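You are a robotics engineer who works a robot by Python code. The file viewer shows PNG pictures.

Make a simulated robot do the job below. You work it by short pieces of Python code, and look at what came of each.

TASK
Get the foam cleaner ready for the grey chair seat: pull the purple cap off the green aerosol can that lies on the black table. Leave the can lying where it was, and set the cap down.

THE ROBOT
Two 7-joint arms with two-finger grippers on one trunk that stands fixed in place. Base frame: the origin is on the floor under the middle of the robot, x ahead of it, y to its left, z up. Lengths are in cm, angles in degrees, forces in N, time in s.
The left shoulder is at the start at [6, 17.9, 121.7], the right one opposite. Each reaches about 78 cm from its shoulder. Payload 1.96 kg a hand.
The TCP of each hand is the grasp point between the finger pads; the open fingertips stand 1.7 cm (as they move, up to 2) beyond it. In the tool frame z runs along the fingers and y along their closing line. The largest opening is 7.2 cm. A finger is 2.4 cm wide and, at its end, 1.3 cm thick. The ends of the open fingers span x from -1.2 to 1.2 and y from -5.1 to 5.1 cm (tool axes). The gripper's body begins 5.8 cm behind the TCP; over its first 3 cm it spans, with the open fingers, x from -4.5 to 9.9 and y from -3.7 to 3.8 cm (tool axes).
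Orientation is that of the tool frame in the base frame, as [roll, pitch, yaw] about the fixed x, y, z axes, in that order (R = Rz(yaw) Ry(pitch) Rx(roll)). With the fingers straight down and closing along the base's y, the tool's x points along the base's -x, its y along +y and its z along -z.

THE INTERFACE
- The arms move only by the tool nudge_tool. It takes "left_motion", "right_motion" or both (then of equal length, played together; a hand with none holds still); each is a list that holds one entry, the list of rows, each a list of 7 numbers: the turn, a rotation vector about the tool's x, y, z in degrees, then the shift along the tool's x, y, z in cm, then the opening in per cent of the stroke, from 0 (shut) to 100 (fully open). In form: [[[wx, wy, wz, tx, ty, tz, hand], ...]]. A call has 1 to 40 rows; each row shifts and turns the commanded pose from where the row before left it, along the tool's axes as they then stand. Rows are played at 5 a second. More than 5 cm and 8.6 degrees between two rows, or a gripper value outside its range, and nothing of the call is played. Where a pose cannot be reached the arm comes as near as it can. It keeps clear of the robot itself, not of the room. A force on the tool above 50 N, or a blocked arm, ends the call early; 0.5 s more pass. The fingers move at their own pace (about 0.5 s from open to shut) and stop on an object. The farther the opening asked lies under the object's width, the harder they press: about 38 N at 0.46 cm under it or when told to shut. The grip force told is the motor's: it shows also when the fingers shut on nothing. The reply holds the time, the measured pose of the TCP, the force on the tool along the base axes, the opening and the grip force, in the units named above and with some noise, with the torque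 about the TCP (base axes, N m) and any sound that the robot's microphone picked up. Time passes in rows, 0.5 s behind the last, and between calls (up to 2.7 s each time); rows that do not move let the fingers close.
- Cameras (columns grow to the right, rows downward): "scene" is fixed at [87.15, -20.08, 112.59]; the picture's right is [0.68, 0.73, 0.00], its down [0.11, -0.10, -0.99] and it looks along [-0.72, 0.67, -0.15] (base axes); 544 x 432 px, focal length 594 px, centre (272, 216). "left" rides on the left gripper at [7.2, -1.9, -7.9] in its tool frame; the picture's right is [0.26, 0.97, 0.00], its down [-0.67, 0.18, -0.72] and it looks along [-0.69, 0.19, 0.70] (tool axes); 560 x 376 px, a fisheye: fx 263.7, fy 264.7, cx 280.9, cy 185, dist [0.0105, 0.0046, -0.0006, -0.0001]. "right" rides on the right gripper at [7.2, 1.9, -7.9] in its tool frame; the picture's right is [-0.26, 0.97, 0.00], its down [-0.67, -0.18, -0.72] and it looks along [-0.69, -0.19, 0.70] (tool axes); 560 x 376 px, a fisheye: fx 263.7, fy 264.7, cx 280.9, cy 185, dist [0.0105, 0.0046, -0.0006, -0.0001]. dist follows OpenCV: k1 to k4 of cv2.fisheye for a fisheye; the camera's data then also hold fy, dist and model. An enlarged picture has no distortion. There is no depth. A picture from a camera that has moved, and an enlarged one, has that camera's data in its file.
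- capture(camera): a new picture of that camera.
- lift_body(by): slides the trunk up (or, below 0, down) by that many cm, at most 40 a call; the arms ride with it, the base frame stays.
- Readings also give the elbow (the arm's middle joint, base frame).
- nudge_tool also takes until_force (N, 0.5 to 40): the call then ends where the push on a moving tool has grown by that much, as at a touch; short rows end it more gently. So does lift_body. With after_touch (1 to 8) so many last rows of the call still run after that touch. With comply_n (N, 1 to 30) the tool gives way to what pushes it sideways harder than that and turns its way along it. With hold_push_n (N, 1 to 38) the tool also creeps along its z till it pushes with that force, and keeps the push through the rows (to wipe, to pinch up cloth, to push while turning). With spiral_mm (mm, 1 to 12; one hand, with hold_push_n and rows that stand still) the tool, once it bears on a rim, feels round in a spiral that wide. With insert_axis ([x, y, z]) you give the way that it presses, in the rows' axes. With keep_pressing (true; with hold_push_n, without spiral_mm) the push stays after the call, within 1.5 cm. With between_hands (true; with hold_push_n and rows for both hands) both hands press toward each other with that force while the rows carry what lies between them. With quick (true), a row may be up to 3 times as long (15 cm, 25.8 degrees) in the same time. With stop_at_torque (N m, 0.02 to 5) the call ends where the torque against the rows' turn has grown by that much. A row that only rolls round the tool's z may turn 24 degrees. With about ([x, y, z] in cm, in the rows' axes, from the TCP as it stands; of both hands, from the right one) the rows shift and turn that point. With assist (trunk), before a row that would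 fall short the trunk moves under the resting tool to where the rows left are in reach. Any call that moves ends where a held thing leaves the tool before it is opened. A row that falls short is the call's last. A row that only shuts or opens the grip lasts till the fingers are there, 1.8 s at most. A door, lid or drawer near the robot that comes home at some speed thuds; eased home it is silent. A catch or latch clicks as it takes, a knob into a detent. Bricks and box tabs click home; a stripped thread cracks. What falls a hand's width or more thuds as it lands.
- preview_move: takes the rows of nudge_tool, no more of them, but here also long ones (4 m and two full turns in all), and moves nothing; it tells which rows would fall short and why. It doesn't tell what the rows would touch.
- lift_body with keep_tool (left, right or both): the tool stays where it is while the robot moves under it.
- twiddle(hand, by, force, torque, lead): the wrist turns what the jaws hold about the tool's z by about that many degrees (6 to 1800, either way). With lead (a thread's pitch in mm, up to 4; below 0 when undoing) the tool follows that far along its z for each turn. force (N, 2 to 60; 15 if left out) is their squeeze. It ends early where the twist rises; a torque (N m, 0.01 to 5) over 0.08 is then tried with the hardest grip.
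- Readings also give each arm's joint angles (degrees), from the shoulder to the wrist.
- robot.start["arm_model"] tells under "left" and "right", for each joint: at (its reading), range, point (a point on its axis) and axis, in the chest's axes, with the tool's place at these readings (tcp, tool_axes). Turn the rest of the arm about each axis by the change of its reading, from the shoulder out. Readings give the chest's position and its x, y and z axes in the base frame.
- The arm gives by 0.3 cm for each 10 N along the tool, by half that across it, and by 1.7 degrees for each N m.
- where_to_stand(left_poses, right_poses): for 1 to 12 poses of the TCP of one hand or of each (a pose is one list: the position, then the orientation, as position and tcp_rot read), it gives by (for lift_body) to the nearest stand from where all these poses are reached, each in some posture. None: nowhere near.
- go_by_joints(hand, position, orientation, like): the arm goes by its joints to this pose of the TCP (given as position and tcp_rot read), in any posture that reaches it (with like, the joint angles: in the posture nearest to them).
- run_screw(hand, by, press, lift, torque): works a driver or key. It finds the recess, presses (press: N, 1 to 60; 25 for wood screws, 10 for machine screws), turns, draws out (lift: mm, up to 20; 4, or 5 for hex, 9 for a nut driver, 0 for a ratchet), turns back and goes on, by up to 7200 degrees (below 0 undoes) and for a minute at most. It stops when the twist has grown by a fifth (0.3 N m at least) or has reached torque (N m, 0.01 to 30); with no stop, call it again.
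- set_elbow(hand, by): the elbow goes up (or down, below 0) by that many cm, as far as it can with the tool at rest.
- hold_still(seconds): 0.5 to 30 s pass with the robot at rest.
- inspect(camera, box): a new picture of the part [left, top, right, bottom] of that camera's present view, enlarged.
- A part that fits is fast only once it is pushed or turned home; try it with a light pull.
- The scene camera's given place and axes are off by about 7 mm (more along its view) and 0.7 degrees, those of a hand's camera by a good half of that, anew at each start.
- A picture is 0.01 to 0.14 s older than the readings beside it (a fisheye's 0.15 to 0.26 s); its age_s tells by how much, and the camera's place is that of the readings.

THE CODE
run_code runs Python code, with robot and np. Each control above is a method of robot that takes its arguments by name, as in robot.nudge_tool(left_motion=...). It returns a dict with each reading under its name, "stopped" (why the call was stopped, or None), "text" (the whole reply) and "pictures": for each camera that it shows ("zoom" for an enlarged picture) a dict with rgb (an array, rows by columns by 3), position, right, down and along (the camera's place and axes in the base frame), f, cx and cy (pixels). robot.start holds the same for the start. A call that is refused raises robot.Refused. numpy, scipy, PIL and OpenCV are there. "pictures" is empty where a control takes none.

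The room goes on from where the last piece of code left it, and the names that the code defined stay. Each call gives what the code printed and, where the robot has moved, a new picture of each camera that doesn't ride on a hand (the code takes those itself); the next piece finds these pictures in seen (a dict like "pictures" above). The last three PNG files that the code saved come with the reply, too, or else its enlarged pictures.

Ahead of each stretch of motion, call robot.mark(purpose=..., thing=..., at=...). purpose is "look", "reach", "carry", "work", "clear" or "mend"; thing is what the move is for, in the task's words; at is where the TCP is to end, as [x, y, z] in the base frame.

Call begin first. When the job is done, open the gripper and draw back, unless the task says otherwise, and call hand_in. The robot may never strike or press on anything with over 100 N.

Request:
begin()

```text
The code runs in /workdir/runs/start0.
time_s: 0.0
left_position: [6.74, 52.66, 103.69]
left_tcp_rot: [-179.9, 0.0, 179.9]
left_contact_force: [0.1, 0.7, 0.0]
left_ft_torque: [0.0, 0.03, -0.04]
left_finger_gap: 7.2
left_gripper_force: 0.1
left_joint angles: [88.8, 21.4, 0.0, 121.6, 0.0, 37.0, -88.8]
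left_elbow: [6.05, 31.11, 145.3]
right_position: [40.16, 2.64, 111.68]
right_tcp_rot: [-179.8, 0.1, 180.0]
right_contact_force: [1.0, 0.7, -0.4]
right_ft_torque: [-0.01, 0.0, 0.02]
right_finger_gap: 7.22
right_gripper_force: 0.2
right_joint angles: [-22.6, 19.7, 9.7, 106.2, -4.0, 54.5, 34.0]
right_elbow: [17.15, -12.63, 145.63]
trunk travel left (down, up): [-76.2, 22.8]
chest position: [0.19, 0.09, 121.59]
chest axes: [[1.0, 0.0, -0.0006], [0.0, 1.0, -0.0015], [0.0006, 0.0015, 1.0]]
at 0 s; pictures: scene
```

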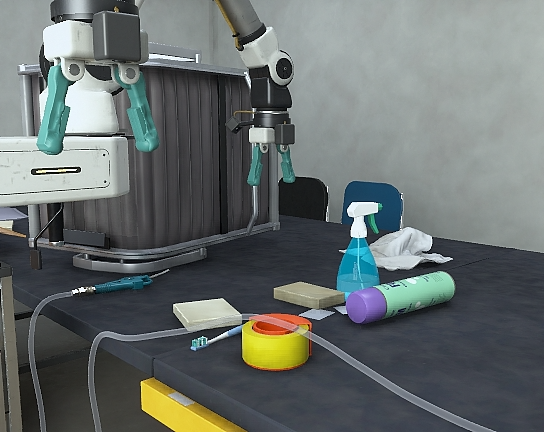

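```python
import json, cv2
from PIL import Image
print(robot.start.keys())
print(robot.start['arm_model'])
def save(p,n,s=1):
    im=Image.fromarray(p['rgb'])
    if s!=1: im=im.resize((int(im.width*s),int(im.height*s)),Image.LANCZOS)
    im.save(n)
P={}
for c in ['left','right']:
    r=robot.capture(camera=c); P[c]=r['pictures'][c]; save(P[c],c+'.png',2)
    print({k:v for k,v in P[c].items() if k!='rgb'})
r=robot.inspect(camera='scene',box=[320,230,480,350]);z=r['pictures']['zoom'];save(z,'z.png')
print({k:v for k,v in z.items() if k!='rgb'},z['rgb'].shape)
print({k:v for k,v in robot.start['pictures']['scene'].items() if k!='rgb'})
```

```text
dict_keys(['stopped', 'text', 'time_s', 'left_position', 'left_tcp_rot', 'left_contact_force', 'left_ft_torque', 'left_finger_gap', 'left_gripper_force', 'left_joint angles', 'left_elbow', 'right_position', 'right_tcp_rot', 'right_contact_force', 'right_ft_torque', 'right_finger_gap', 'right_gripper_force', 'right_joint angles', 'right_elbow', 'trunk travel left (down, up)', 'chest position', 'chest axes', 'pictures', 'arm_model'])
{'left': {'at': [88.78, 21.39, -0.03, 121.57, 0.01, 37.01, -88.82], 'range': [[-129.0, 129.0], [-18.0, 155.0], [-147.0, 147.0], [2.0, 147.0], [-164.0, 164.0], [-115.0, 55.0], [-172.0, 172.0]], 'point': [[5.93, 17.69, -9.93], [5.93, 17.67, 0.07], [5.99, 20.61, 7.61], [6.19, 30.69, 23.96], [6.38, 39.49, 18.06], [6.65, 52.34, 1.09], [6.65, 52.35, -5.91]], 'axis': [[-0.0006, -0.0015, 1.0], [-0.9998, 0.0212, -0.0006], [-0.0072, -0.3632, -0.9317], [-0.9998, 0.0208, -0.0004], [-0.0129, -0.6035, 0.7973], [-0.9998, 0.0206, -0.0005], [-0.0006, -0.002, 1.0]], 'slides': [False, False, False, False, False, False, False], 'tcp': [6.66, 52.38, -17.71], 'tool_axes': [[-1.0, 0.0001, -0.0006], [0.0001, 1.0, 0.002], [0.0006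, 0.002, -1.0]]}, 'right': {'at': [-22.62, 19.67, 9.65, 106.16, -3.99, 54.49, 34.04], 'range': [[-129.0, 129.0], [-18.0, 155.0], [-147.0, 147.0], [2.0, 147.0], [-164.0, 164.0], [-115.0, 55.0], [-172.0, 172.0]], 'point': [[5.93, -18.02, -9.98], [5.93, -18.04, 0.02], [8.44, -17.0, 7.64], [17.04, -12.81, 24.3], [25.59, -7.32, 21.3], [39.96, 2.4, 8.96], [39.97, 2.41, 1.96]], 'axis': [[0.0006, 0.0015, -1.0], [-0.3846, 0.9231, 0.0012], [0.3101, 0.128, 0.942], [-0.525, 0.8492, 0.0574], [0.675, 0.4565, -0.5797], [-0.5598, 0.8286, 0.0007], [0.0008, 0.0014, -1.0]], 'slides': [False, False, False, False, False, False, False], 'tcp': [39.98, 2.42, -9.84], 'tool_axes': [[-1.0, -0.0001, -0.0008], [-0.0001, 1.0, 0.0014], [0.0008, 0.0014, -1.0]]}}
{'position': array([ -0.39,  50.71, 111.69]), 'right': array([-0.2628,  0.9649, -0.0014]), 'down': array([0.6735, 0.1844, 0.7158]), 'along': array([ 0.6909,  0.1871, -0.6983]), 'f': 263.7, 'cx': 280.9, 'cy': 185.0, 'fy': 264.7, 'dist': array([ 0.0105,  0.0046, -0.0006, -0.0001]), 'model': 'fisheye', 'age_s': 0.246}
{'position': array([ 32.92,   4.58, 119.59]), 'right': array([ 0.2629,  0.9648, -0.0017]), 'down': array([ 0.6749, -0.1826,  0.715 ]), 'along': array([ 0.6895, -0.1892, -0.6992]), 'f': 263.7, 'cx': 280.9, 'cy': 185.0, 'fy': 264.7, 'dist': array([ 0.0105,  0.0046, -0.0006, -0.0001]), 'model': 'fisheye', 'age_s': 0.177}
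{'position': array([ 87.15, -20.08, 112.59]), 'right': array([0.6821, 0.7313, 0.    ]), 'down': array([ 0.1068, -0.0996, -0.9893]), 'along': array([-0.7234,  0.6748, -0.146 ]), 'f': 2017.7, 'cx': -163.2, 'cy': -35.6, 'age_s': 0.127} (432, 544, 3)
{'position': array([ 87.15, -20.08, 112.59]), 'right': array([0.6821, 0.7313, 0.    ]), 'down': array([ 0.1068, -0.0996, -0.9893]), 'along': array([-0.7234,  0.6748, -0.146 ]), 'f': 593.5, 'cx': 272.0, 'cy': 216.0, 'age_s': 0.127}
at 0 s; pictures: left.png, right.png, z.png
```

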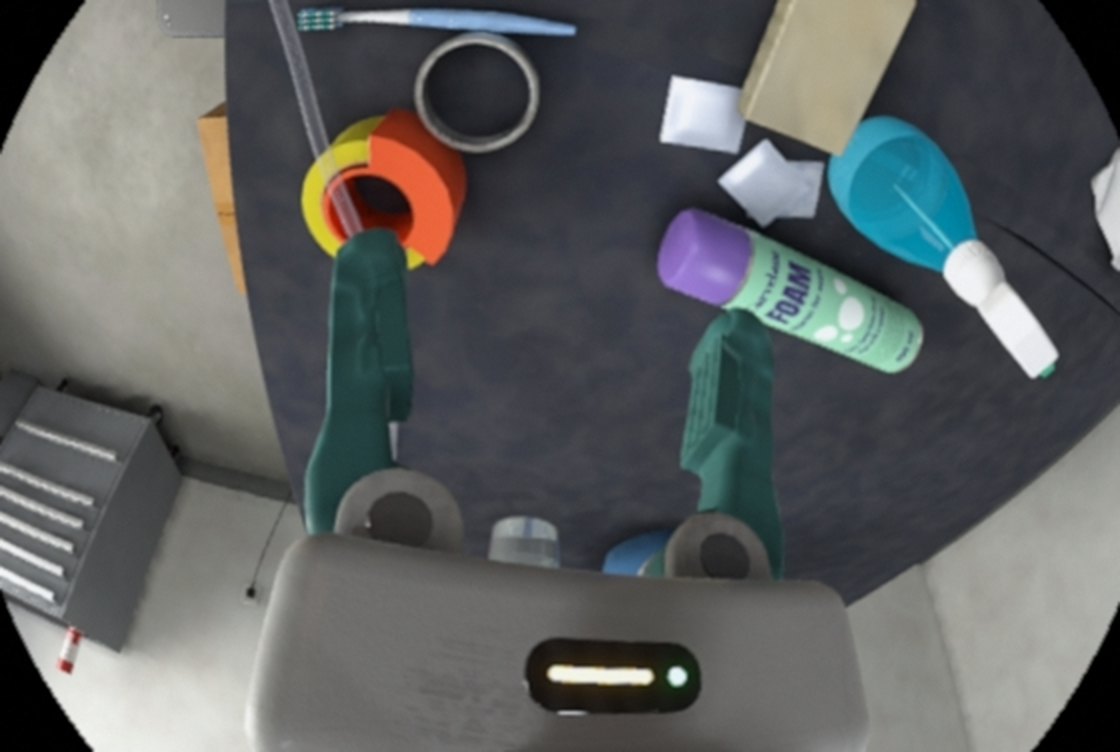

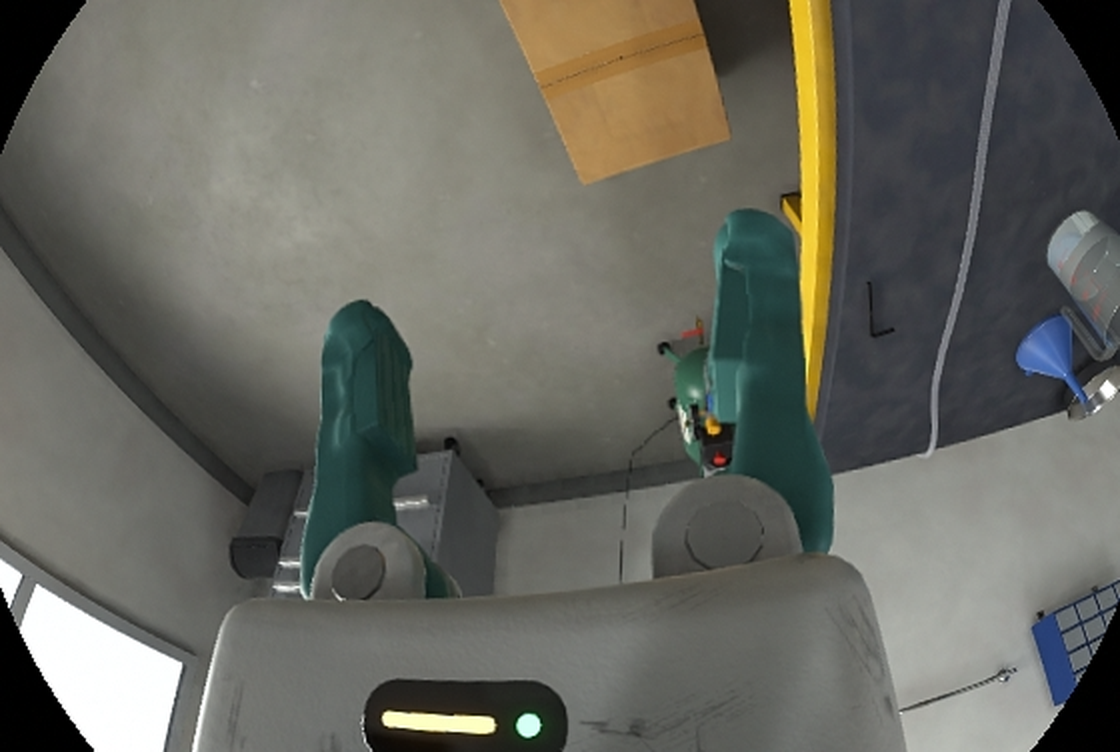

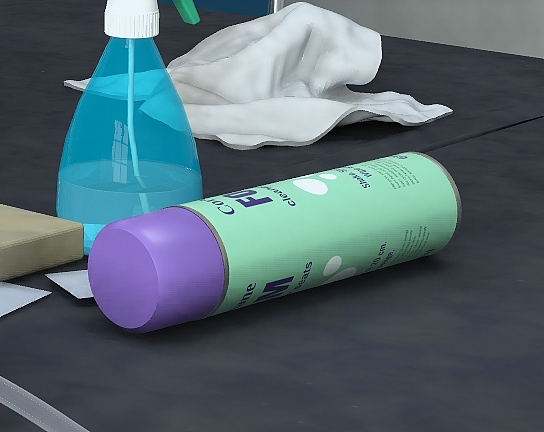

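```python
def ray(p,u,v):
    if p.get('model')=='fisheye':
        K=np.array([[p['f'],0,p['cx']],[0,p['fy'],p['cy']],[0,0,1.]])
        x,y=cv2.fisheye.undistortPoints(np.array([[[u,v]]],float),K,np.array(p['dist'],float))[0,0]
    else:
        x=(u-p['cx'])/p['f'];y=(v-p['cy'])/p.get('fy',p['f'])
    d=np.array(p['right'])*x+np.array(p['down'])*y+np.array(p['along'])
    return np.array(p['position'],float),d/np.linalg.norm(d)
def proj(p,X):
    X=np.atleast_2d(X)-np.array(p['position'])
    c=np.stack([X@np.array(p['right']),X@np.array(p['down']),X@np.array(p['along'])],1)
    if p.get('model')=='fisheye':
        r=np.hypot(c[:,0],c[:,1]);th=np.arctan2(r,c[:,2]);k=p['dist']
        td=th*(1+k[0]*th**2+k[1]*th**4+k[2]*th**6+k[3]*th**8)
        return np.stack([p['cx']+p['f']*td*c[:,0]/r,p['cy']+p['fy']*td*c[:,1]/r],1)
    return np.stack([p['cx']+p['f']*c[:,0]/c[:,2],p['cy']+p.get('fy',p['f'])*c[:,1]/c[:,2]],1)
def tri(*rays):
    A=np.zeros((3,3));b=np.zeros(3)
    for o,d in rays:
        M=np.eye(3)-np.outer(d,d);A+=M;b+=M@o
    X=np.linalg.solve(A,b)
    return X,[float(np.linalg.norm(np.cross(X-o,d))) for o,d in rays]
def onz(p,u,v,z):
    o,d=ray(p,u,v);return o+d*(z-o[2])/d[2]
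S0=robot.start['pictures']['scene']
ZS=z
ZL=robot.inspect(camera='left',box=[310,80,480,200])['pictures']['zoom']
print({k:v for k,v in ZL.items() if k!='rgb'},ZL['rgb'].shape)
save(ZL,'zl.png',2);save(ZS,'zs.png',2);save(S0,'s.png',2)
```

```text
{'position': array([ -0.39,  50.71, 111.69]), 'right': array([-0.2628,  0.9649, -0.0014]), 'down': array([0.6735, 0.1844, 0.7158]), 'along': array([ 0.6909,  0.1871, -0.6983]), 'f': 632.2, 'cx': -70.4, 'cy': 423.2, 'age_s': 0.246} (560, 560, 3)
at 0 s; pictures: zl.png, zs.png, s.png
```

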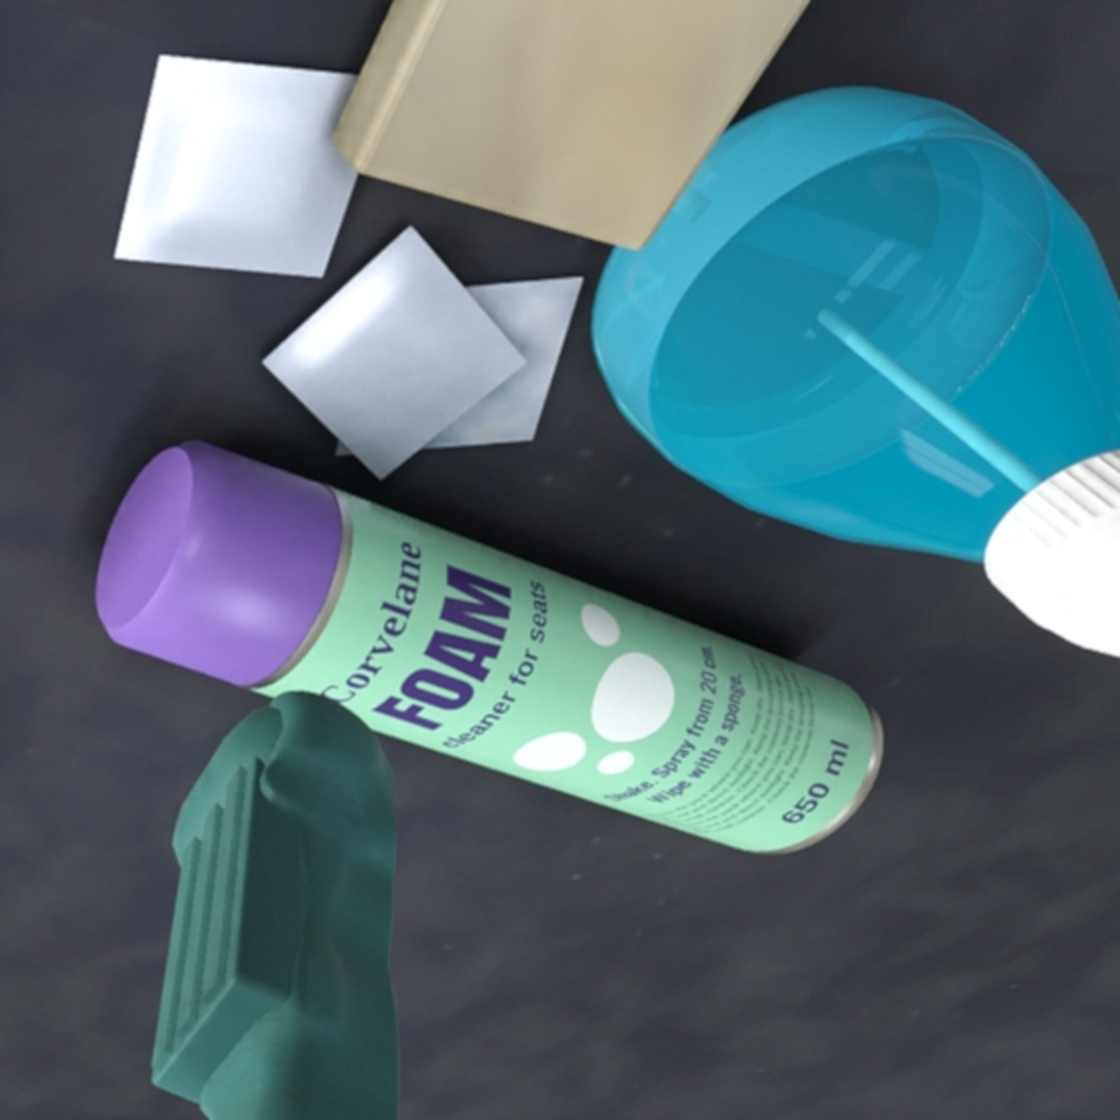

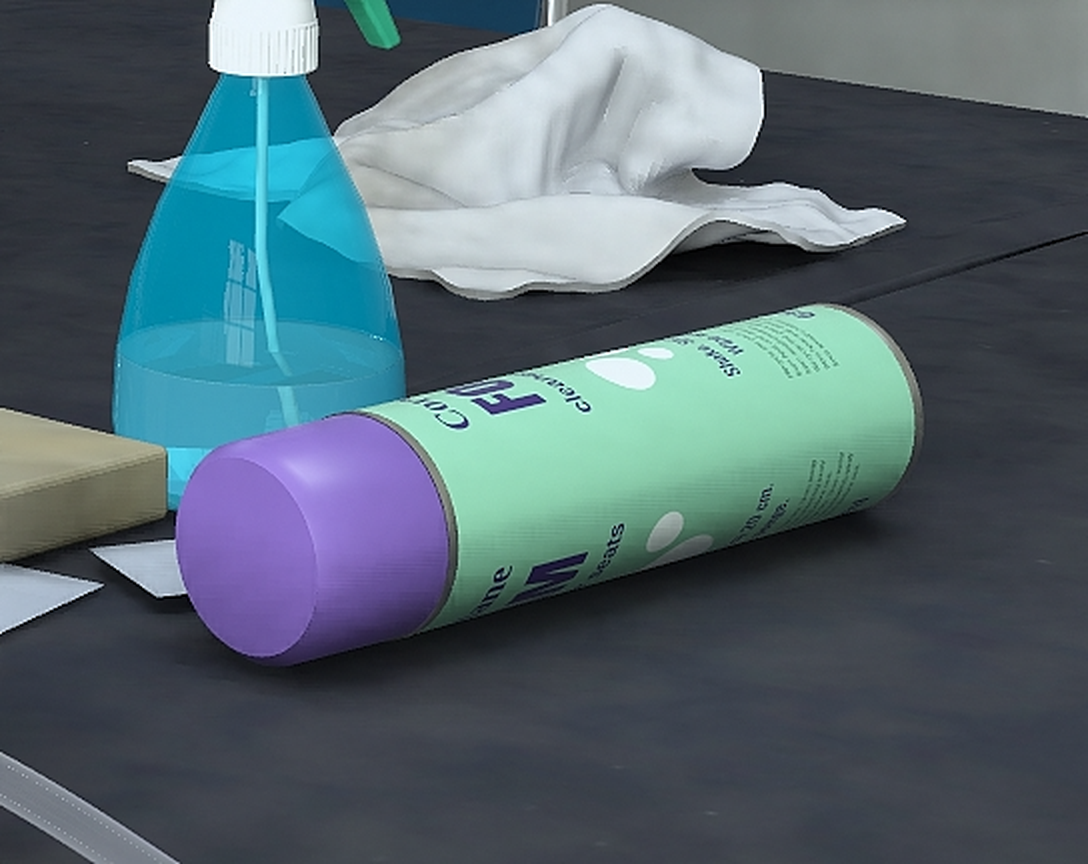

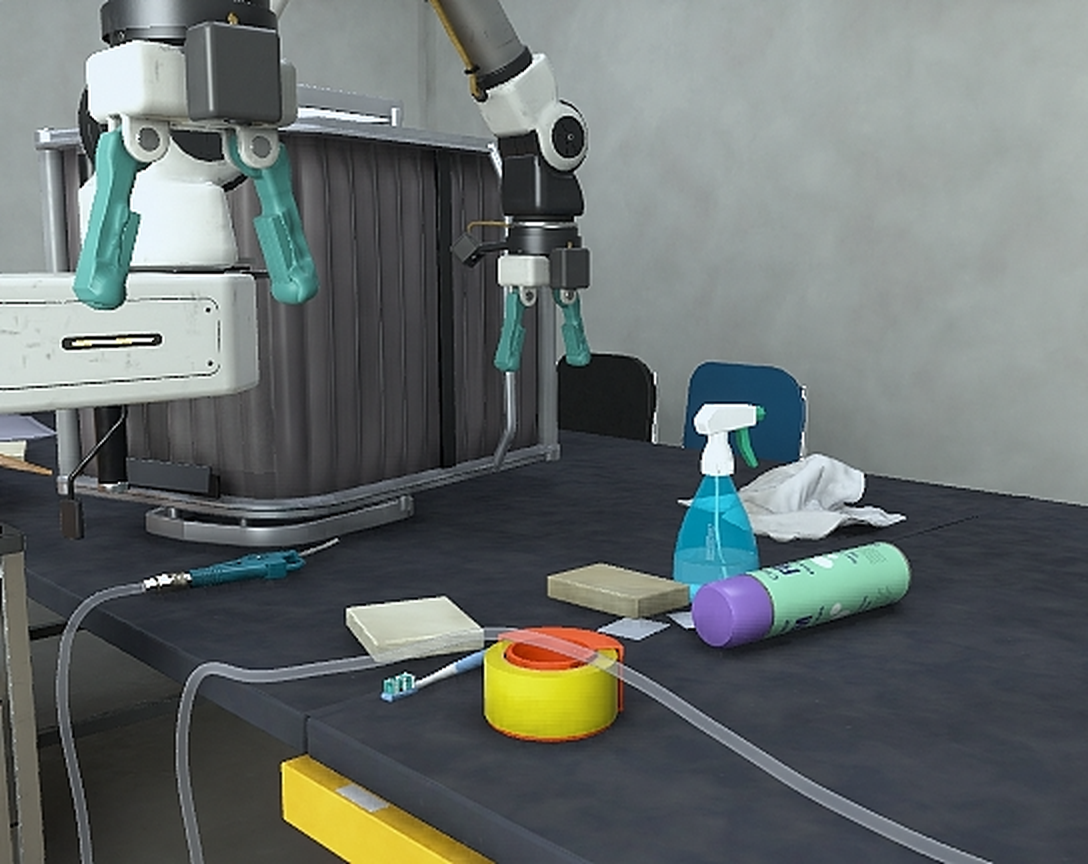

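```python
def R2(p,u,v): return ray(p,(u+.5)/2-.5,(v+.5)/2-.5)
print('cap top',tri(R2(ZL,145,540),R2(ZS,247,557)))
print('bubble',tri(R2(ZL,550,751),R2(ZS,620,373)))
print('bubble s',tri(R2(ZL,615,763),R2(ZS,657,353)))
L0=P['left']
print('sachet',tri(R2(ZL,263,362),R2(ZS,159,597)))
print('sachet',tri(R2(ZL,411,226),R2(ZS,91,549)))
print('sachet',tri(R2(ZL,323,277),R2(ZS,104,586)))
print('box corner',tri(R2(ZL,640,248),R2(ZS,165,450)))
print('nozzle',tri(R2(L0,1047,370),R2(S0,762,413)))
print('neck',tri(R2(L0,972,268),R2(S0,717,462)))
print('brush',tri(R2(L0,318,20),R2(S0,398,682)))
print('tape',tri(R2(L0,370,205),R2(S0,550,652)))
from scipy.optimize import least_squares
sil=[(ZL,[(400,512),(500,551),(600,590),(700,629),(800,667),(420,746),(500,772),(600,804),(700,837)]),
     (ZS,[(420,392),(500,373),(600,350),(700,328),(790,308),(460,619),(560,591),(660,564),(760,536),(860,508)])]
top=[(ZL,[(181,448),(191,480),(184,530),(165,585),(135,625),(112,635),(98,600),(103,550),(125,497),(155,461)]),
     (ZS,[(235,459),(280,478),(308,525),(317,575),(306,625),(266,657),(220,642),(187,595),(177,540),(192,485)])]
rim=[(ZL,[(333,490),(342,530),(335,575),(315,625),(288,665),(255,685)]),
     (ZS,[(360,413),(400,437),(432,480),(448,530),(447,580),(430,620)])]
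bot=[(ZL,[(878,715),(883,750),(868,795),(835,835),(790,853)]),
     (ZS,[(840,304),(880,322),(910,365),(924,420),(917,470),(897,495)])]
def model(x):
    c=x[:3];a=np.array([np.cos(x[3])*np.cos(x[4]),np.sin(x[3])*np.cos(x[4]),np.sin(x[4])]);return c,a
def res(x):
    c,a=model(x);R,rt,lc,L=x[5:9];out=[]
    def g(p,u,v):
        o,d=R2(p,u,v)
        if p is ZS: o=o+x[9:12]
        return o,d
    for p,pts in sil:
        for u,v in pts:
            o,d=g(p,u,v);n=np.cross(d,a);n/=np.linalg.norm(n);out.append(abs((o-c)@n)-R)
    for G,s,r in [(top,0,rt),(rim,lc,R),(bot,L,R)]:
        for p,pts in G:
            for u,v in pts:
                o,d=g(p,u,v);cc=c+a*s;X=o+d*((cc-o)@a)/(d@a);out.append((np.linalg.norm(X-cc)-r)*.7)
    out+=list(x[9:12]*0.03);out.append(x[4]*5)
    return out
f=least_squares(res,[25,65,80,1.4,0,3.3,2.7,5,24,0,0,0]);print(f.x.round(2),np.degrees(f.x[3:5]),np.std(f.fun))
```

```text
cap top (array([18.14879378, 65.1623988 , 78.42522485]), [0.8306798115424431, 0.8306798115424517])
bubble (array([20.41231071, 79.96894288, 81.30152442]), [0.8517502670451217, 0.8517502670451109])
bubble s (array([20.20920731, 82.22324036, 81.45779083]), [0.8649091356639647, 0.864909135663997])
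sachet (array([13.17931534, 67.20430201, 75.67095069]), [0.9018423541175838, 0.901842354117588])
sachet (array([ 8.66553475, 69.30218867, 75.66657053]), [0.9380205450090222, 0.9380205450090141])
sachet (array([10.58594948, 67.78299573, 75.31086744]), [0.8742362805322491, 0.8742362805322559])
box corner (array([ 7.13597815, 74.61824348, 77.3673283 ]), [0.9165127113648108, 0.9165127113648138])
nozzle (array([ 8.4201687 , 85.77305153, 95.07589161]), [0.6025342001863043, 0.6025342001863124])
neck (array([ 6.88454632, 79.40193665, 89.90941672]), [1.022586655612402, 1.0225866556124381])
brush (array([ 7.30074092, 36.66017816, 76.81572112]), [0.4796442670049681, 0.4796442670049661])
tape (array([18.97531283, 42.91370504, 80.6856818 ]), [0.9020981602186139, 0.902098160218617])
[ 1.1600e+00  5.1430e+01  1.0909e+02  1.2800e+00 -2.0000e-02  5.7000e-01
  6.4000e-01  1.2000e+00  3.5500e+00 -7.4200e+01  5.6710e+01  2.0600e+00] [73.4934959  -1.04878385] 0.37870748058420417
at 0 s; pictures: none, as the robot has not moved
```

```python
from scipy.spatial.transform import Rotation as Rot
from PIL import ImageDraw
def RM(rpy): return Rot.from_euler('xyz',rpy,degrees=True).as_matrix()
st=robot.start
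def overlay(p,pts,name,s=2,lines=[]):
    im=Image.fromarray(p['rgb']);im=im.resize((im.width*s,im.height*s),Image.LANCZOS);d=ImageDraw.Draw(im)
    if len(pts):
      for u,v in proj(p,np.array(pts)):
        u=(u+.5)*s-.5;v=(v+.5)*s-.5;d.ellipse([u-2,v-2,u+2,v+2],fill='red')
    for l in lines:
        q=(proj(p,np.array(l))+.5)*s-.5;d.line([tuple(a) for a in q],fill='yellow')
    im.save(name)
ZF={}
for h,box in [('left',[230,120,320,200]),('right',[20,50,180,170])]:
    zz=robot.inspect(camera='scene',box=box)['pictures']['zoom'];ZF[h]=zz
    p=np.array(st[h+'_position']);R=RM(st[h+'_tcp_rot'])
    ls=[[p+R@np.array([x,s*y,1.7]) for x,y in [(-1.2,3.6),(1.2,3.6),(1.2,5.1),(-1.2,5.1),(-1.2,3.6)]] for s in (1,-1)]
    overlay(zz,[p],h+'f.png',lines=ls)
    if h=='left': overlay(L0,[p],'lf2.png',lines=ls)
```

```text
at 0 s; pictures: leftf.png, lf2.png, rightf.png
```

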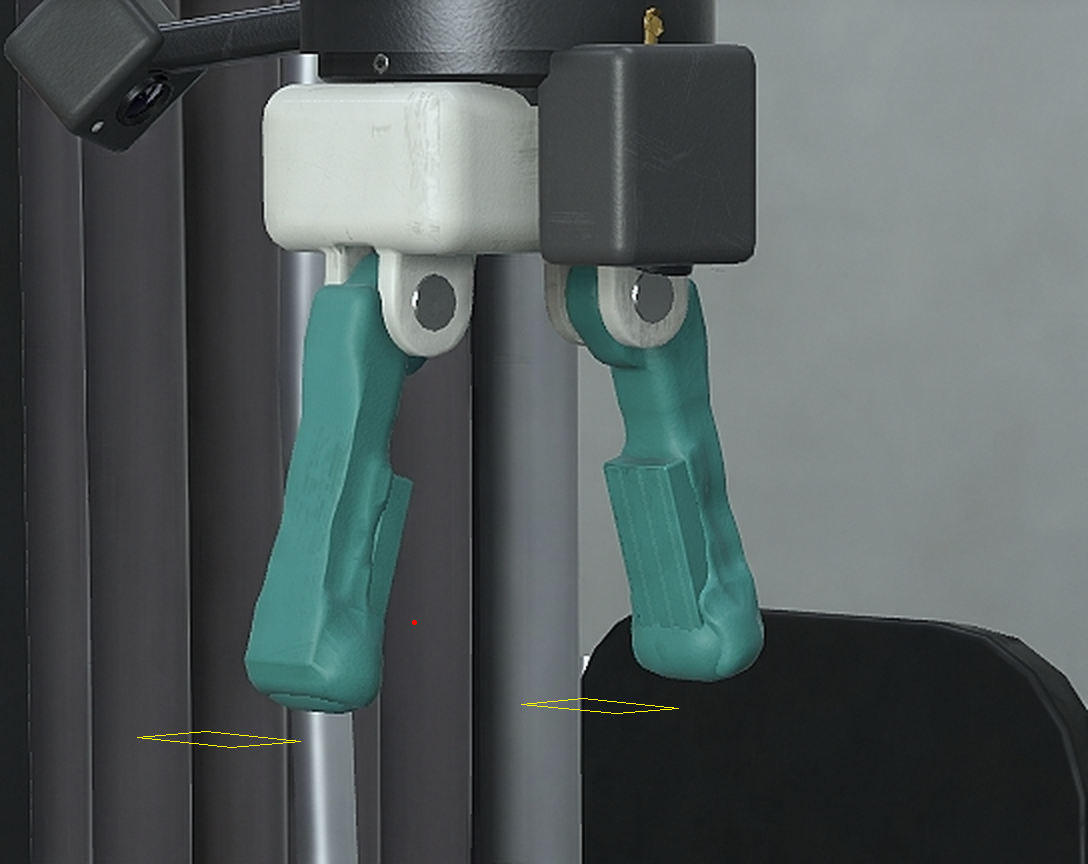

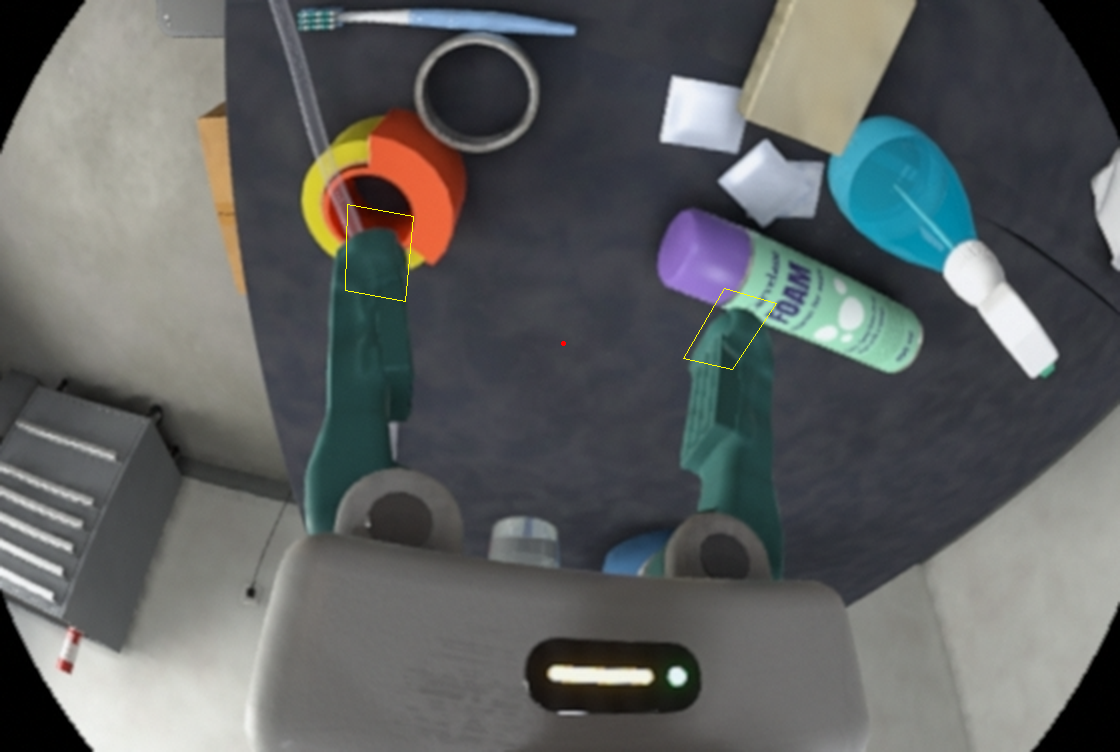

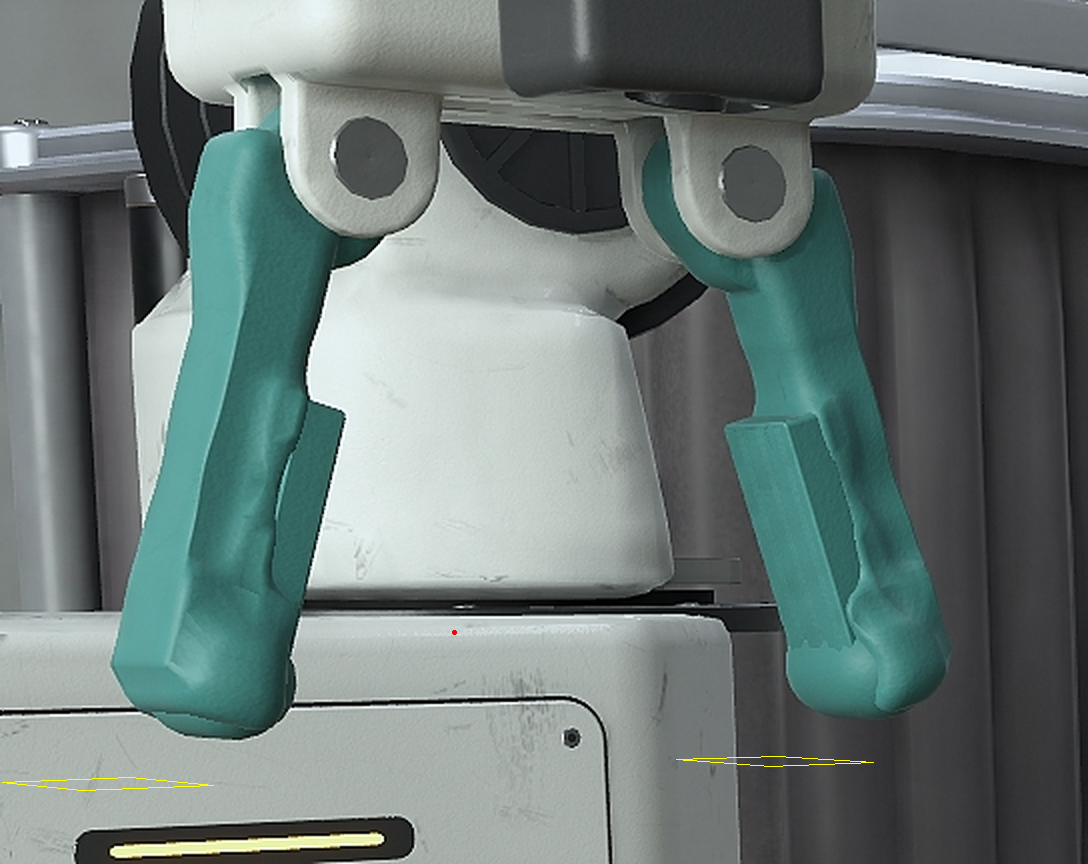

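```python
def fixS(p):
    q=dict(p);Rc=Rot.from_euler('z',0.40,degrees=True).as_matrix()
    r=np.array(S0['right'])
    Rc=Rot.from_rotvec(r*np.radians(0.09)).as_matrix()@Rc
    for k in ['right','down','along']: q[k]=Rc@np.array(p[k])
    q['position']=np.array(p['position'])-0.85*r+np.array([0,0,-0.62])
    return q
for h in ['left','right']:
    p=np.array(st[h+'_position']);R=RM(st[h+'_tcp_rot'])
    print(h,(proj(fixS(ZF[h]),[p+R@np.array([0,s*4.35,1.7]) for s in (-1,1)])*2).round())
ZSr=ZS;ZS=fixS(ZSr);S1=fixS(S0)
for G in (sil,top,rim,bot): G[1]=(ZS,G[1][1])
print('cap top',tri(R2(ZL,145,540),R2(ZS,247,557)))
print('bubble',tri(R2(ZL,550,751),R2(ZS,620,373)))
print('sachet',tri(R2(ZL,263,362),R2(ZS,159,597)))
print('sachet',tri(R2(ZL,411,226),R2(ZS,91,549)))
print('sachet',tri(R2(ZL,323,277),R2(ZS,104,586)))
print('box corner',tri(R2(ZL,640,248),R2(ZS,165,450)))
print('nozzle',tri(R2(L0,1047,370),R2(S1,762,413)))
print('neck',tri(R2(L0,972,268),R2(S1,717,462)))
print('brush',tri(R2(L0,318,20),R2(S1,398,682)))
print('tape',tri(R2(L0,370,205),R2(S1,550,652)))
def res2(x):
    return res(x)+list(x[9:12]*0.5)
f=least_squares(res2,[18,65,78,1.4,0,3.3,2.7,5,24,0,0,0]);print(f.x.round(2),np.degrees(f.x[3:5]),np.std(f.fun))
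```

```text
left [[314. 711.]
 [693. 680.]]
right [[210. 736.]
 [867. 719.]]
cap top (array([17.47155721, 64.45811889, 78.46812919]), [0.04114966299729124, 0.041149662997285764])
bubble (array([19.62942959, 78.92809679, 81.50287284]), [0.14314759985733888, 0.14314759985736528])
sachet (array([12.56430694, 66.46347461, 75.71135613]), [0.08312944536641019, 0.08312944536643027])
sachet (array([ 8.08857145, 68.5176221 , 75.71446778]), [0.10075843286352706, 0.10075843286354627])
sachet (array([ 9.99589832, 67.02902145, 75.34526237]), [0.04350136188547859, 0.04350136188547176])
box corner (array([ 6.57129272, 73.68976475, 77.50651005]), [0.08813172484887088, 0.08813172484886438])
nozzle (array([ 7.86455211, 84.0241652 , 95.30999737]), [0.012451510756673508, 0.012451510756670227])
neck (array([ 6.33879576, 78.05119337, 90.15507794]), [0.2999430525187431, 0.2999430525187365])
brush (array([ 6.98808756, 35.87120199, 76.3369446 ]), [0.2277052960538996, 0.2277052960538897])
tape (array([18.56366825, 42.29223624, 80.42065512]), [0.12627851303807117, 0.1262785130380774])
[ 1.760e+01  6.443e+01  7.824e+01  1.470e+00  0.000e+00  3.280e+00
  2.790e+00  4.660e+00  2.615e+01  5.000e-02  7.000e-02 -3.400e-01] [8.45028651e+01 2.07426622e-02] 0.05869516600403376
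at 0 s; pictures: none, as the robot has not moved
```

```python
R0=P['right']
def oz(p,u,v,z): return onz(p,(u+.5)/2-.5,(v+.5)/2-.5,z).round(1)
print('edge L',[oz(L0,*q,75) for q in [(226,20),(232,170),(250,320),(300,520)]])
print('edge R',[oz(R0,*q,75) for q in [(850,10),(853,150),(843,300),(825,440)]])
print('edge S',[oz(S1,*q,75) for q in [(30,570),(180,648),(310,715),(450,795),(560,858)]])
print('hose R',[oz(R0,*q,75.5) for q in [(1003,5),(985,150),(965,270),(940,370)]])
print('hose S',[oz(S1,*q,75.5) for q in [(950,858),(850,820),(750,760),(250,675),(350,663)]])
print('allen',oz(R0,870,283,75),oz(R0,873,335,75))
print('ring',oz(L0,477,92,76))
print('case',[oz(S1,*q,75) for q in [(150,535),(280,545),(412,515)]])
AM=st['arm_model']
def fk(h,q,chest=None):
    m=AM[h];T=np.eye(4);pts=[]
    for i in range(7):
        a=np.array(m['axis'][i]);a=a/np.linalg.norm(a);p=np.array(m['point'][i])
        pts.append(T[:3,:3]@p+T[:3,3])
        R=Rot.from_rotvec(a*np.radians(q[i]-m['at'][i])).as_matrix()
        A=np.eye(4);A[:3,:3]=R;A[:3,3]=p-R@p;T=T@A
    c=np.array(st['chest position']) if chest is None else np.array(chest)
    return T[:3,:3]@np.array(m['tcp'])+T[:3,3]+c,T[:3,:3]@np.array(m['tool_axes']).T,np.array(pts)+c
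def ik(h,p,R,dz=0,q0=None):
    m=AM[h];lo,hi=np.array(m['range']).T;q0=np.clip(np.array(m['at'] if q0 is None else q0,float),lo+1.1,hi-1.1)
    c=np.array(st['chest position'])+[0,0,dz]
    def r(q):
        a,b,_=fk(h,q,c);return np.r_[a-p,Rot.from_matrix(b@R.T).as_rotvec()*30,(q-q0)*0.001]
    s=least_squares(r,q0,bounds=(lo+1,hi-1));return s.x,np.linalg.norm(s.fun[:6])
C0=np.array([17.6,64.43,78.27]);hd=84.5
def axv(hd): return np.array([np.cos(np.radians(hd)),np.sin(np.radians(hd)),0])
def tilted(hd,phi):
    a=axv(hd);ph=np.radians(phi);zt=a*np.sin(ph)+np.array([0,0,-np.cos(ph)]);xt=-a*np.cos(ph)+np.array([0,0,-np.sin(ph)])
    return np.stack([xt,np.cross(zt,xt),zt],1)
for s in (12,13.5,15):
  for phi in (12,16,20,24):
    print(s,phi,[(dz,round(ik('left',C0+axv(hd)*s+[0,0,.7],tilted(hd,phi),dz,[80,70,0,40,0,40,0])[1],2)) for dz in (0,-4,-8,-12,-16,-20)])
z1=robot.inspect(camera='scene',box=[215,95,305,165])['pictures']['zoom'];save(z1,'a.png',2)
z2=robot.inspect(camera='scene',box=[0,100,272,432])['pictures']['zoom'];save(z2,'b.png',2)
```

```text
edge L [array([ 7.8, 28. , 75. ]), array([20.4, 28.1, 75. ]), array([37.2, 27.9, 75. ]), array([81.4, 28. , 75. ])]
edge R [array([41.7, 27.1, 75. ]), array([55.3, 27.1, 75. ]), array([74.1, 27.1, 75. ]), array([102.3,  27.8,  75. ])]
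edge S [array([-57.5,  27.7,  75. ]), array([-18. ,  27.9,  75. ]), array([ 5.2, 28.1, 75. ]), array([24.5, 27.4, 75. ]), array([36.1, 27. , 75. ])]
hose R [array([41. , 44.1, 75.5]), array([56.4, 43.5, 75.5]), array([72.4, 44.1, 75.5]), array([90.5, 45. , 75.5])]
hose S [array([53. , 44.1, 75.5]), array([46.1, 43.8, 75.5]), array([35.8, 46.6, 75.5]), array([-5.4, 28.5, 75.5]), array([-2.1, 36.8, 75.5])]
allen [72.3 30.5 75. ] [81.  32.2 75. ]
ring [10.6 47.7 76. ]
case [array([-65.2,  46.3,  75. ]), array([-48.3,  56.4,  75. ]), array([-51.5,  80. ,  75. ])]
12 12 [(0, np.float64(2.16)), (-4, np.float64(0.83)), (-8, np.float64(0.0)), (-12, np.float64(0.0)), (-16, np.float64(0.0)), (-20, np.float64(0.0))]
12 16 [(0, np.float64(1.25)), (-4, np.float64(0.0)), (-8, np.float64(0.0)), (-12, np.float64(0.0)), (-16, np.float64(0.0)), (-20, np.float64(0.0))]
12 20 [(0, np.float64(0.4)), (-4, np.float64(0.0)), (-8, np.float64(0.0)), (-12, np.float64(0.0)), (-16, np.float64(0.0)), (-20, np.float64(0.0))]
12 24 [(0, np.float64(0.0)), (-4, np.float64(0.0)), (-8, np.float64(0.0)), (-12, np.float64(0.0)), (-16, np.float64(0.0)), (-20, np.float64(0.0))]
13.5 12 [(0, np.float64(3.38)), (-4, np.float64(2.07)), (-8, np.float64(1.0)), (-12, np.float64(0.39)), (-16, np.float64(0.29)), (-20, np.float64(0.59))]
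13.5 16 [(0, np.float64(2.48)), (-4, np.float64(1.12)), (-8, np.float64(0.01)), (-12, np.float64(0.0)), (-16, np.float64(0.0)), (-20, np.float64(0.0))]
13.5 20 [(0, np.float64(1.63)), (-4, np.float64(0.22)), (-8, np.float64(0.0)), (-12, np.float64(0.0)), (-16, np.float64(0.0)), (-20, np.float64(0.0))]
13.5 24 [(0, np.float64(0.83)), (-4, np.float64(0.0)), (-8, np.float64(0.0)), (-12, np.float64(0.0)), (-16, np.float64(0.0)), (-20, np.float64(0.0))]
15 12 [(0, np.float64(4.61)), (-4, np.float64(3.31)), (-8, np.float64(2.25)), (-12, np.float64(1.56)), (-16, np.float64(1.37)), (-20, np.float64(1.59))]
15 16 [(0, np.float64(3.72)), (-4, np.float64(2.38)), (-8, np.float64(1.27)), (-12, np.float64(0.41)), (-16, np.float64(0.02)), (-20, np.float64(0.11))]
15 20 [(0, np.float64(2.87)), (-4, np.float64(1.48)), (-8, np.float64(0.32)), (-12, np.float64(0.0)), (-16, np.float64(0.0)), (-20, np.float64(0.0))]
15 24 [(0, np.float64(2.08)), (-4, np.float64(0.62)), (-8, np.float64(0.0)), (-12, np.float64(0.0)), (-16, np.float64(0.0)), (-20, np.float64(0.0))]
at 0 s; pictures: a.png, b.png
```

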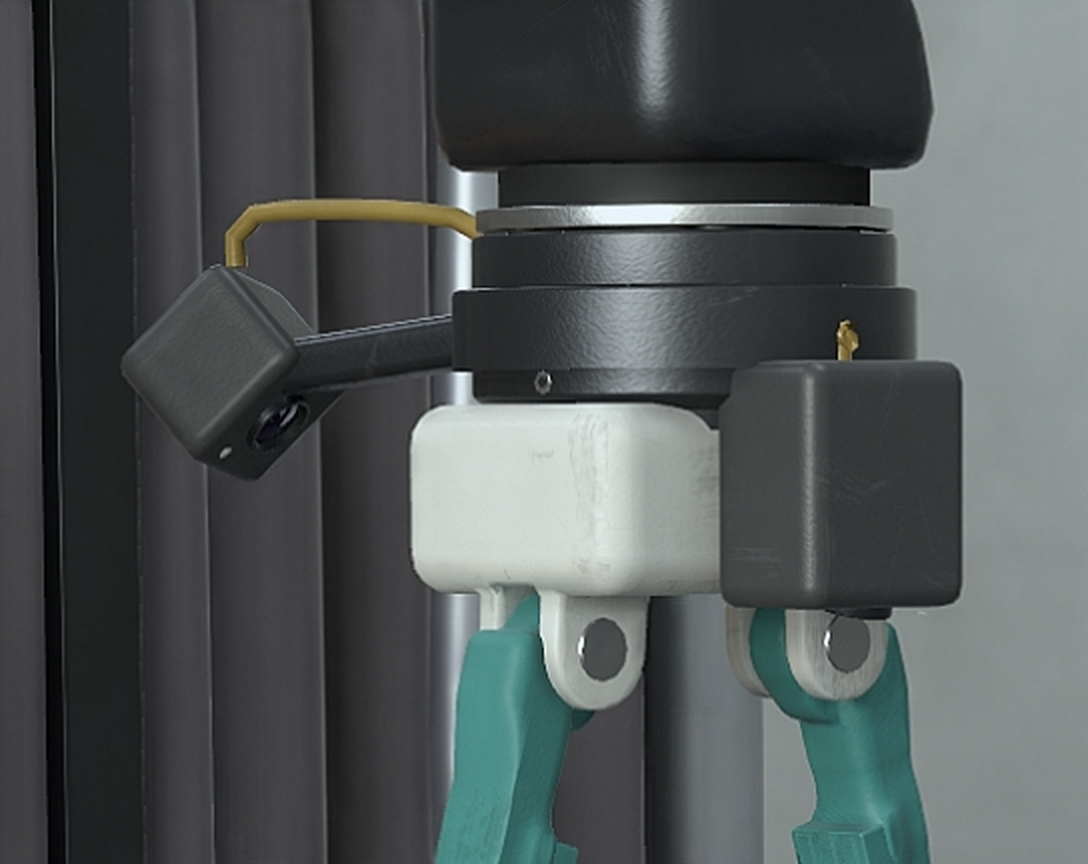

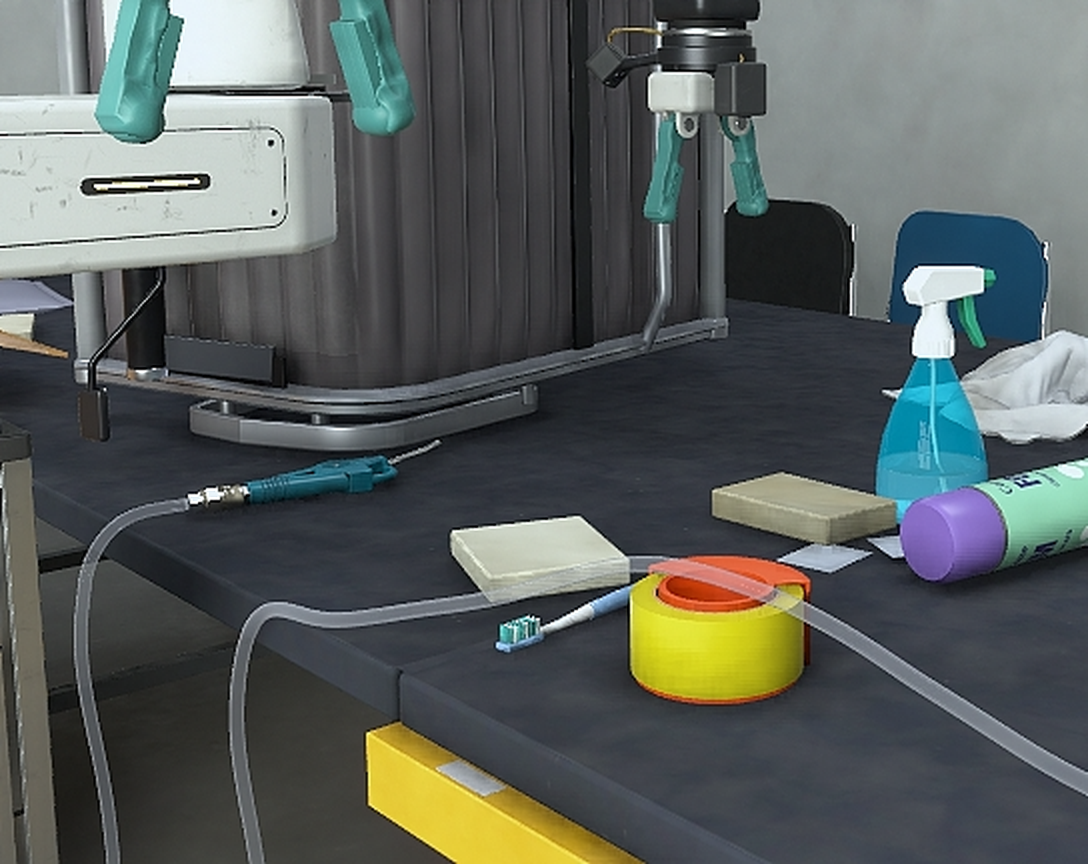

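```python
def rpy(R): return Rot.from_matrix(R).as_euler('xyz',degrees=True)
def pose(p,R): return [float(x) for x in np.r_[p,rpy(R)]]
RG=tilted(hd,20);PG=C0+axv(hd)*15-RG[:,2]*0.6
PRE=PG-RG[:,2]*8
hm=74
RLm=tilted(hm,0);am=axv(hm)*np.cos(np.radians(20))+np.array([0,0,-np.sin(np.radians(20))])
capm=np.array([32,41,96.]);PLm=capm+am*15-RLm[:,2]*.6
RRm=tilted(hm,90);PRm=capm+am*1.1
RRs=tilted(66,20);PRs=np.array([30.5,35.8,78.6])
print(PG,PRE,PLm,PRm)
r=robot.where_to_stand(left_poses=[pose(PG,RG),pose(PRE,RG),pose(PLm,RLm)],right_poses=[pose(PRm,RRm),pose(PRm-am*8,RRm),pose(PRs,RRs),pose(PRs+[0,0,5],RRs)]);print(r['text'])
for dz in (-10,-13,-16):
  print(dz)
  for h,p,R,q0 in [('left',PG,RG,[80,70,0,40,0,40,0]),('left',PRE,RG,[80,70,0,40,0,40,0]),('left',PLm,RLm,[50,50,0,70,0,40,0]),('right',PRm,RRm,[-60,70,0,60,0,-40,0]),('right',PRm-am*8,RRm,[-60,70,0,60,0,-40,0]),('right',PRs,RRs,[-60,70,0,40,0,40,0])]:
    q,e=ik(h,p,R,dz,q0);print(h,q.round(),round(e,2))
```

```text
[19.01801758 79.15667565 78.83381557] [18.75576816 76.43311124 86.35135654] [35.88521584 54.54935783 91.46969785] [32.28491583 41.99361957 95.62377784]
code7:11: UserWarning: Gimbal lock detected. Setting third angle to zero since it is not possible to uniquely determine all angles.
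  r=robot.where_to_stand(left_poses=[pose(PG,RG),pose(PRE,RG),pose(PLm,RLm)],right_poses=[pose(PRm,RRm),pose(PRm-am*8,RRm),pose(PRs,RRs),pose(PRs+[0,0,5],RRs)]);print(r['text'])
by: None
-10
left [77. 91. -2. 26. -1. 43.  9.] 0.0
left [75. 67. -3. 59.  0. 35.  8.] 0.0
left [47. 45. -5. 86.  5. 49. 20.] 0.0
right [-62.  66.   2.  79. -14. -56.   6.] 0.0
right [-59.  52.   2. 104. -14. -66.   4.] 0.0
right [-65.  76.   1.  56.  -1.  28.   0.] 0.0
-13
left [77. 83. -3. 35. -0. 42.  8.] 0.0
left [75. 62. -3. 61.  0. 37.  8.] 0.0
left [47. 42. -5. 86.  4. 52. 20.] 0.0
right [-61.  61.   3.  82. -14. -54.   6.] 0.0
right [-59.  47.   3. 106. -15. -63.   5.] 0.0
right [-65.  71.   1.  60.  -1.  29.   0.] 0.0
-16
left [76. 78. -3. 41. -0. 42.  8.] 0.0
left [75. 59. -3. 62. -0. 40.  8.] 0.0
left [51. 37.  0. 88. -0. 54. 23.] 0.68
right [-61.  56.   3.  85. -14. -51.   6.] 0.0
right [-59.  42.   3. 108. -15. -60.   6.] 0.0
right [-65.  66.   1.  63.  -1.  31.   0.] 0.0
at 0 s; pictures: scene
```

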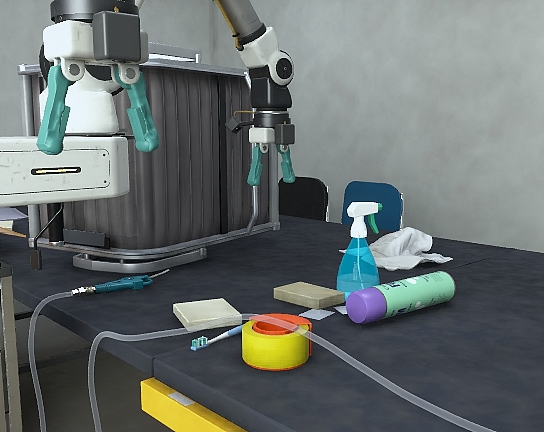

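```python
import warnings;warnings.filterwarnings('ignore')
def wts(h,*ps):
    try:
        r=robot.where_to_stand(**{h+'_poses':[pose(*p) for p in ps]});return r['text'].replace('\n',' ')
    except robot.Refused as e: return str(e)
for n,h,p,R in [('PG','left',PG,RG),('PRE','left',PRE,RG),('PLm','left',PLm,RLm),('PRm','right',PRm,RRm),('PRm-','right',PRm-am*8,RRm),('set','right',PRs,RRs),('set+','right',PRs+[0,0,5],RRs)]:
    print(n,wts(h,(p,R)))
```

```text
PG by: None
PRE by: -20.0
PLm by: -10.0
PRm by: -20.0
PRm- by: 0.0
set by: -20.0
set+ by: -20.0
at 0 s; pictures: scene
```

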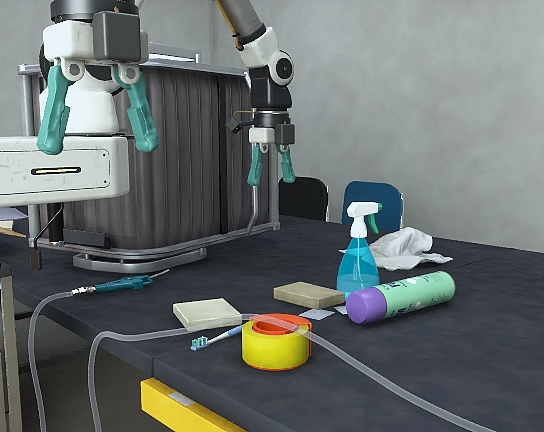

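```python
from scipy.spatial.transform import Slerp
def rows_from(poses,grips):
    out=[]
    for (p0,Ra),(p1,Rb),g in zip(poses[:-1],poses[1:],grips):
        out.append([float(v) for v in np.r_[Rot.from_matrix(Ra.T@Rb).as_rotvec(degrees=True),Ra.T@(p1-p0),g]])
    return out
def cur(r,h): return np.array(r[h+'_position'],float),RM(r[h+'_tcp_rot'])
for s in (9,11,13,15):
    print(s,[(phi,wts('left',(C0+axv(hd)*s-tilted(hd,phi)[:,2]*.6,tilted(hd,phi)))) for phi in (15,20,25,30,40)])
for p,R in [(PRE,RG),(PG,RG)]:
    r=robot.preview_move(left_motion=[rows_from([cur(st,'left'),(p,R)],[100])]);print(r['text'])
    print(ik('left',p,R,0,[80,70,0,40,0,40,0]))
for p,R in [(PRm,RRm),(PRs,RRs)]:
    r=robot.preview_move(right_motion=[rows_from([cur(st,'right'),(p,R)],[100])]);print(r['text'])
    print(ik('right',p,R,0,[-60,70,0,60,0,-40,0]))
```

```text
9 [(15, 'by: -20.0'), (20, 'by: -20.0'), (25, 'by: -20.0'), (30, 'by: -20.0'), (40, 'by: -20.0')]
11 [(15, 'by: -20.0'), (20, 'by: -20.0'), (25, 'by: -20.0'), (30, 'by: -20.0'), (40, 'by: -20.0')]
13 [(15, 'by: None'), (20, 'by: -20.0'), (25, 'by: -20.0'), (30, 'by: -20.0'), (40, 'by: -30.0')]
15 [(15, 'by: None'), (20, 'by: None'), (25, 'by: -20.0'), (30, 'by: -20.0'), (40, 'by: -30.0')]
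every row is in reach
(array([75.55985802, 83.94391571, -3.40623863, 45.4276832 ,  0.47649395,
       30.96314071,  8.79591322]), np.float64(6.355328918561996e-05))
left hand would fall short: row 1 (row 1: the arm is stretched; short by 3.3 cm and 8.0 degrees; the last pose is in reach with the trunk moved by -10.0 cm; with assist the robot looks for a place from which the rows are in reach)
(array([ 80.37082995, 107.83898105,  21.50318057,  13.60967195,
       -29.36753315,  37.9951462 ,  13.49360572]), np.float64(2.7533031279993514))
every row is in reach
(array([-6.33574910e+01,  8.56984023e+01,  2.77984686e-02,  6.20787212e+01,
       -1.25292633e+01, -5.82945243e+01,  6.61979273e+00]), np.float64(8.105012259245484e-05))
right hand would fall short: row 1 (row 1: the arm would meet the robot's body; short by 1.0 cm and 2.0 degrees; the last pose is in reach with the trunk moved by -15.0 cm; with assist the robot looks for a place from which the rows are in reach)
(array([-65.39647027, 101.93306875,   0.57292922,  25.88649645,
        -0.55063723,  32.27634568,  -0.40306559]), np.float64(0.001765065162452618))
at 0 s; pictures: scene
```

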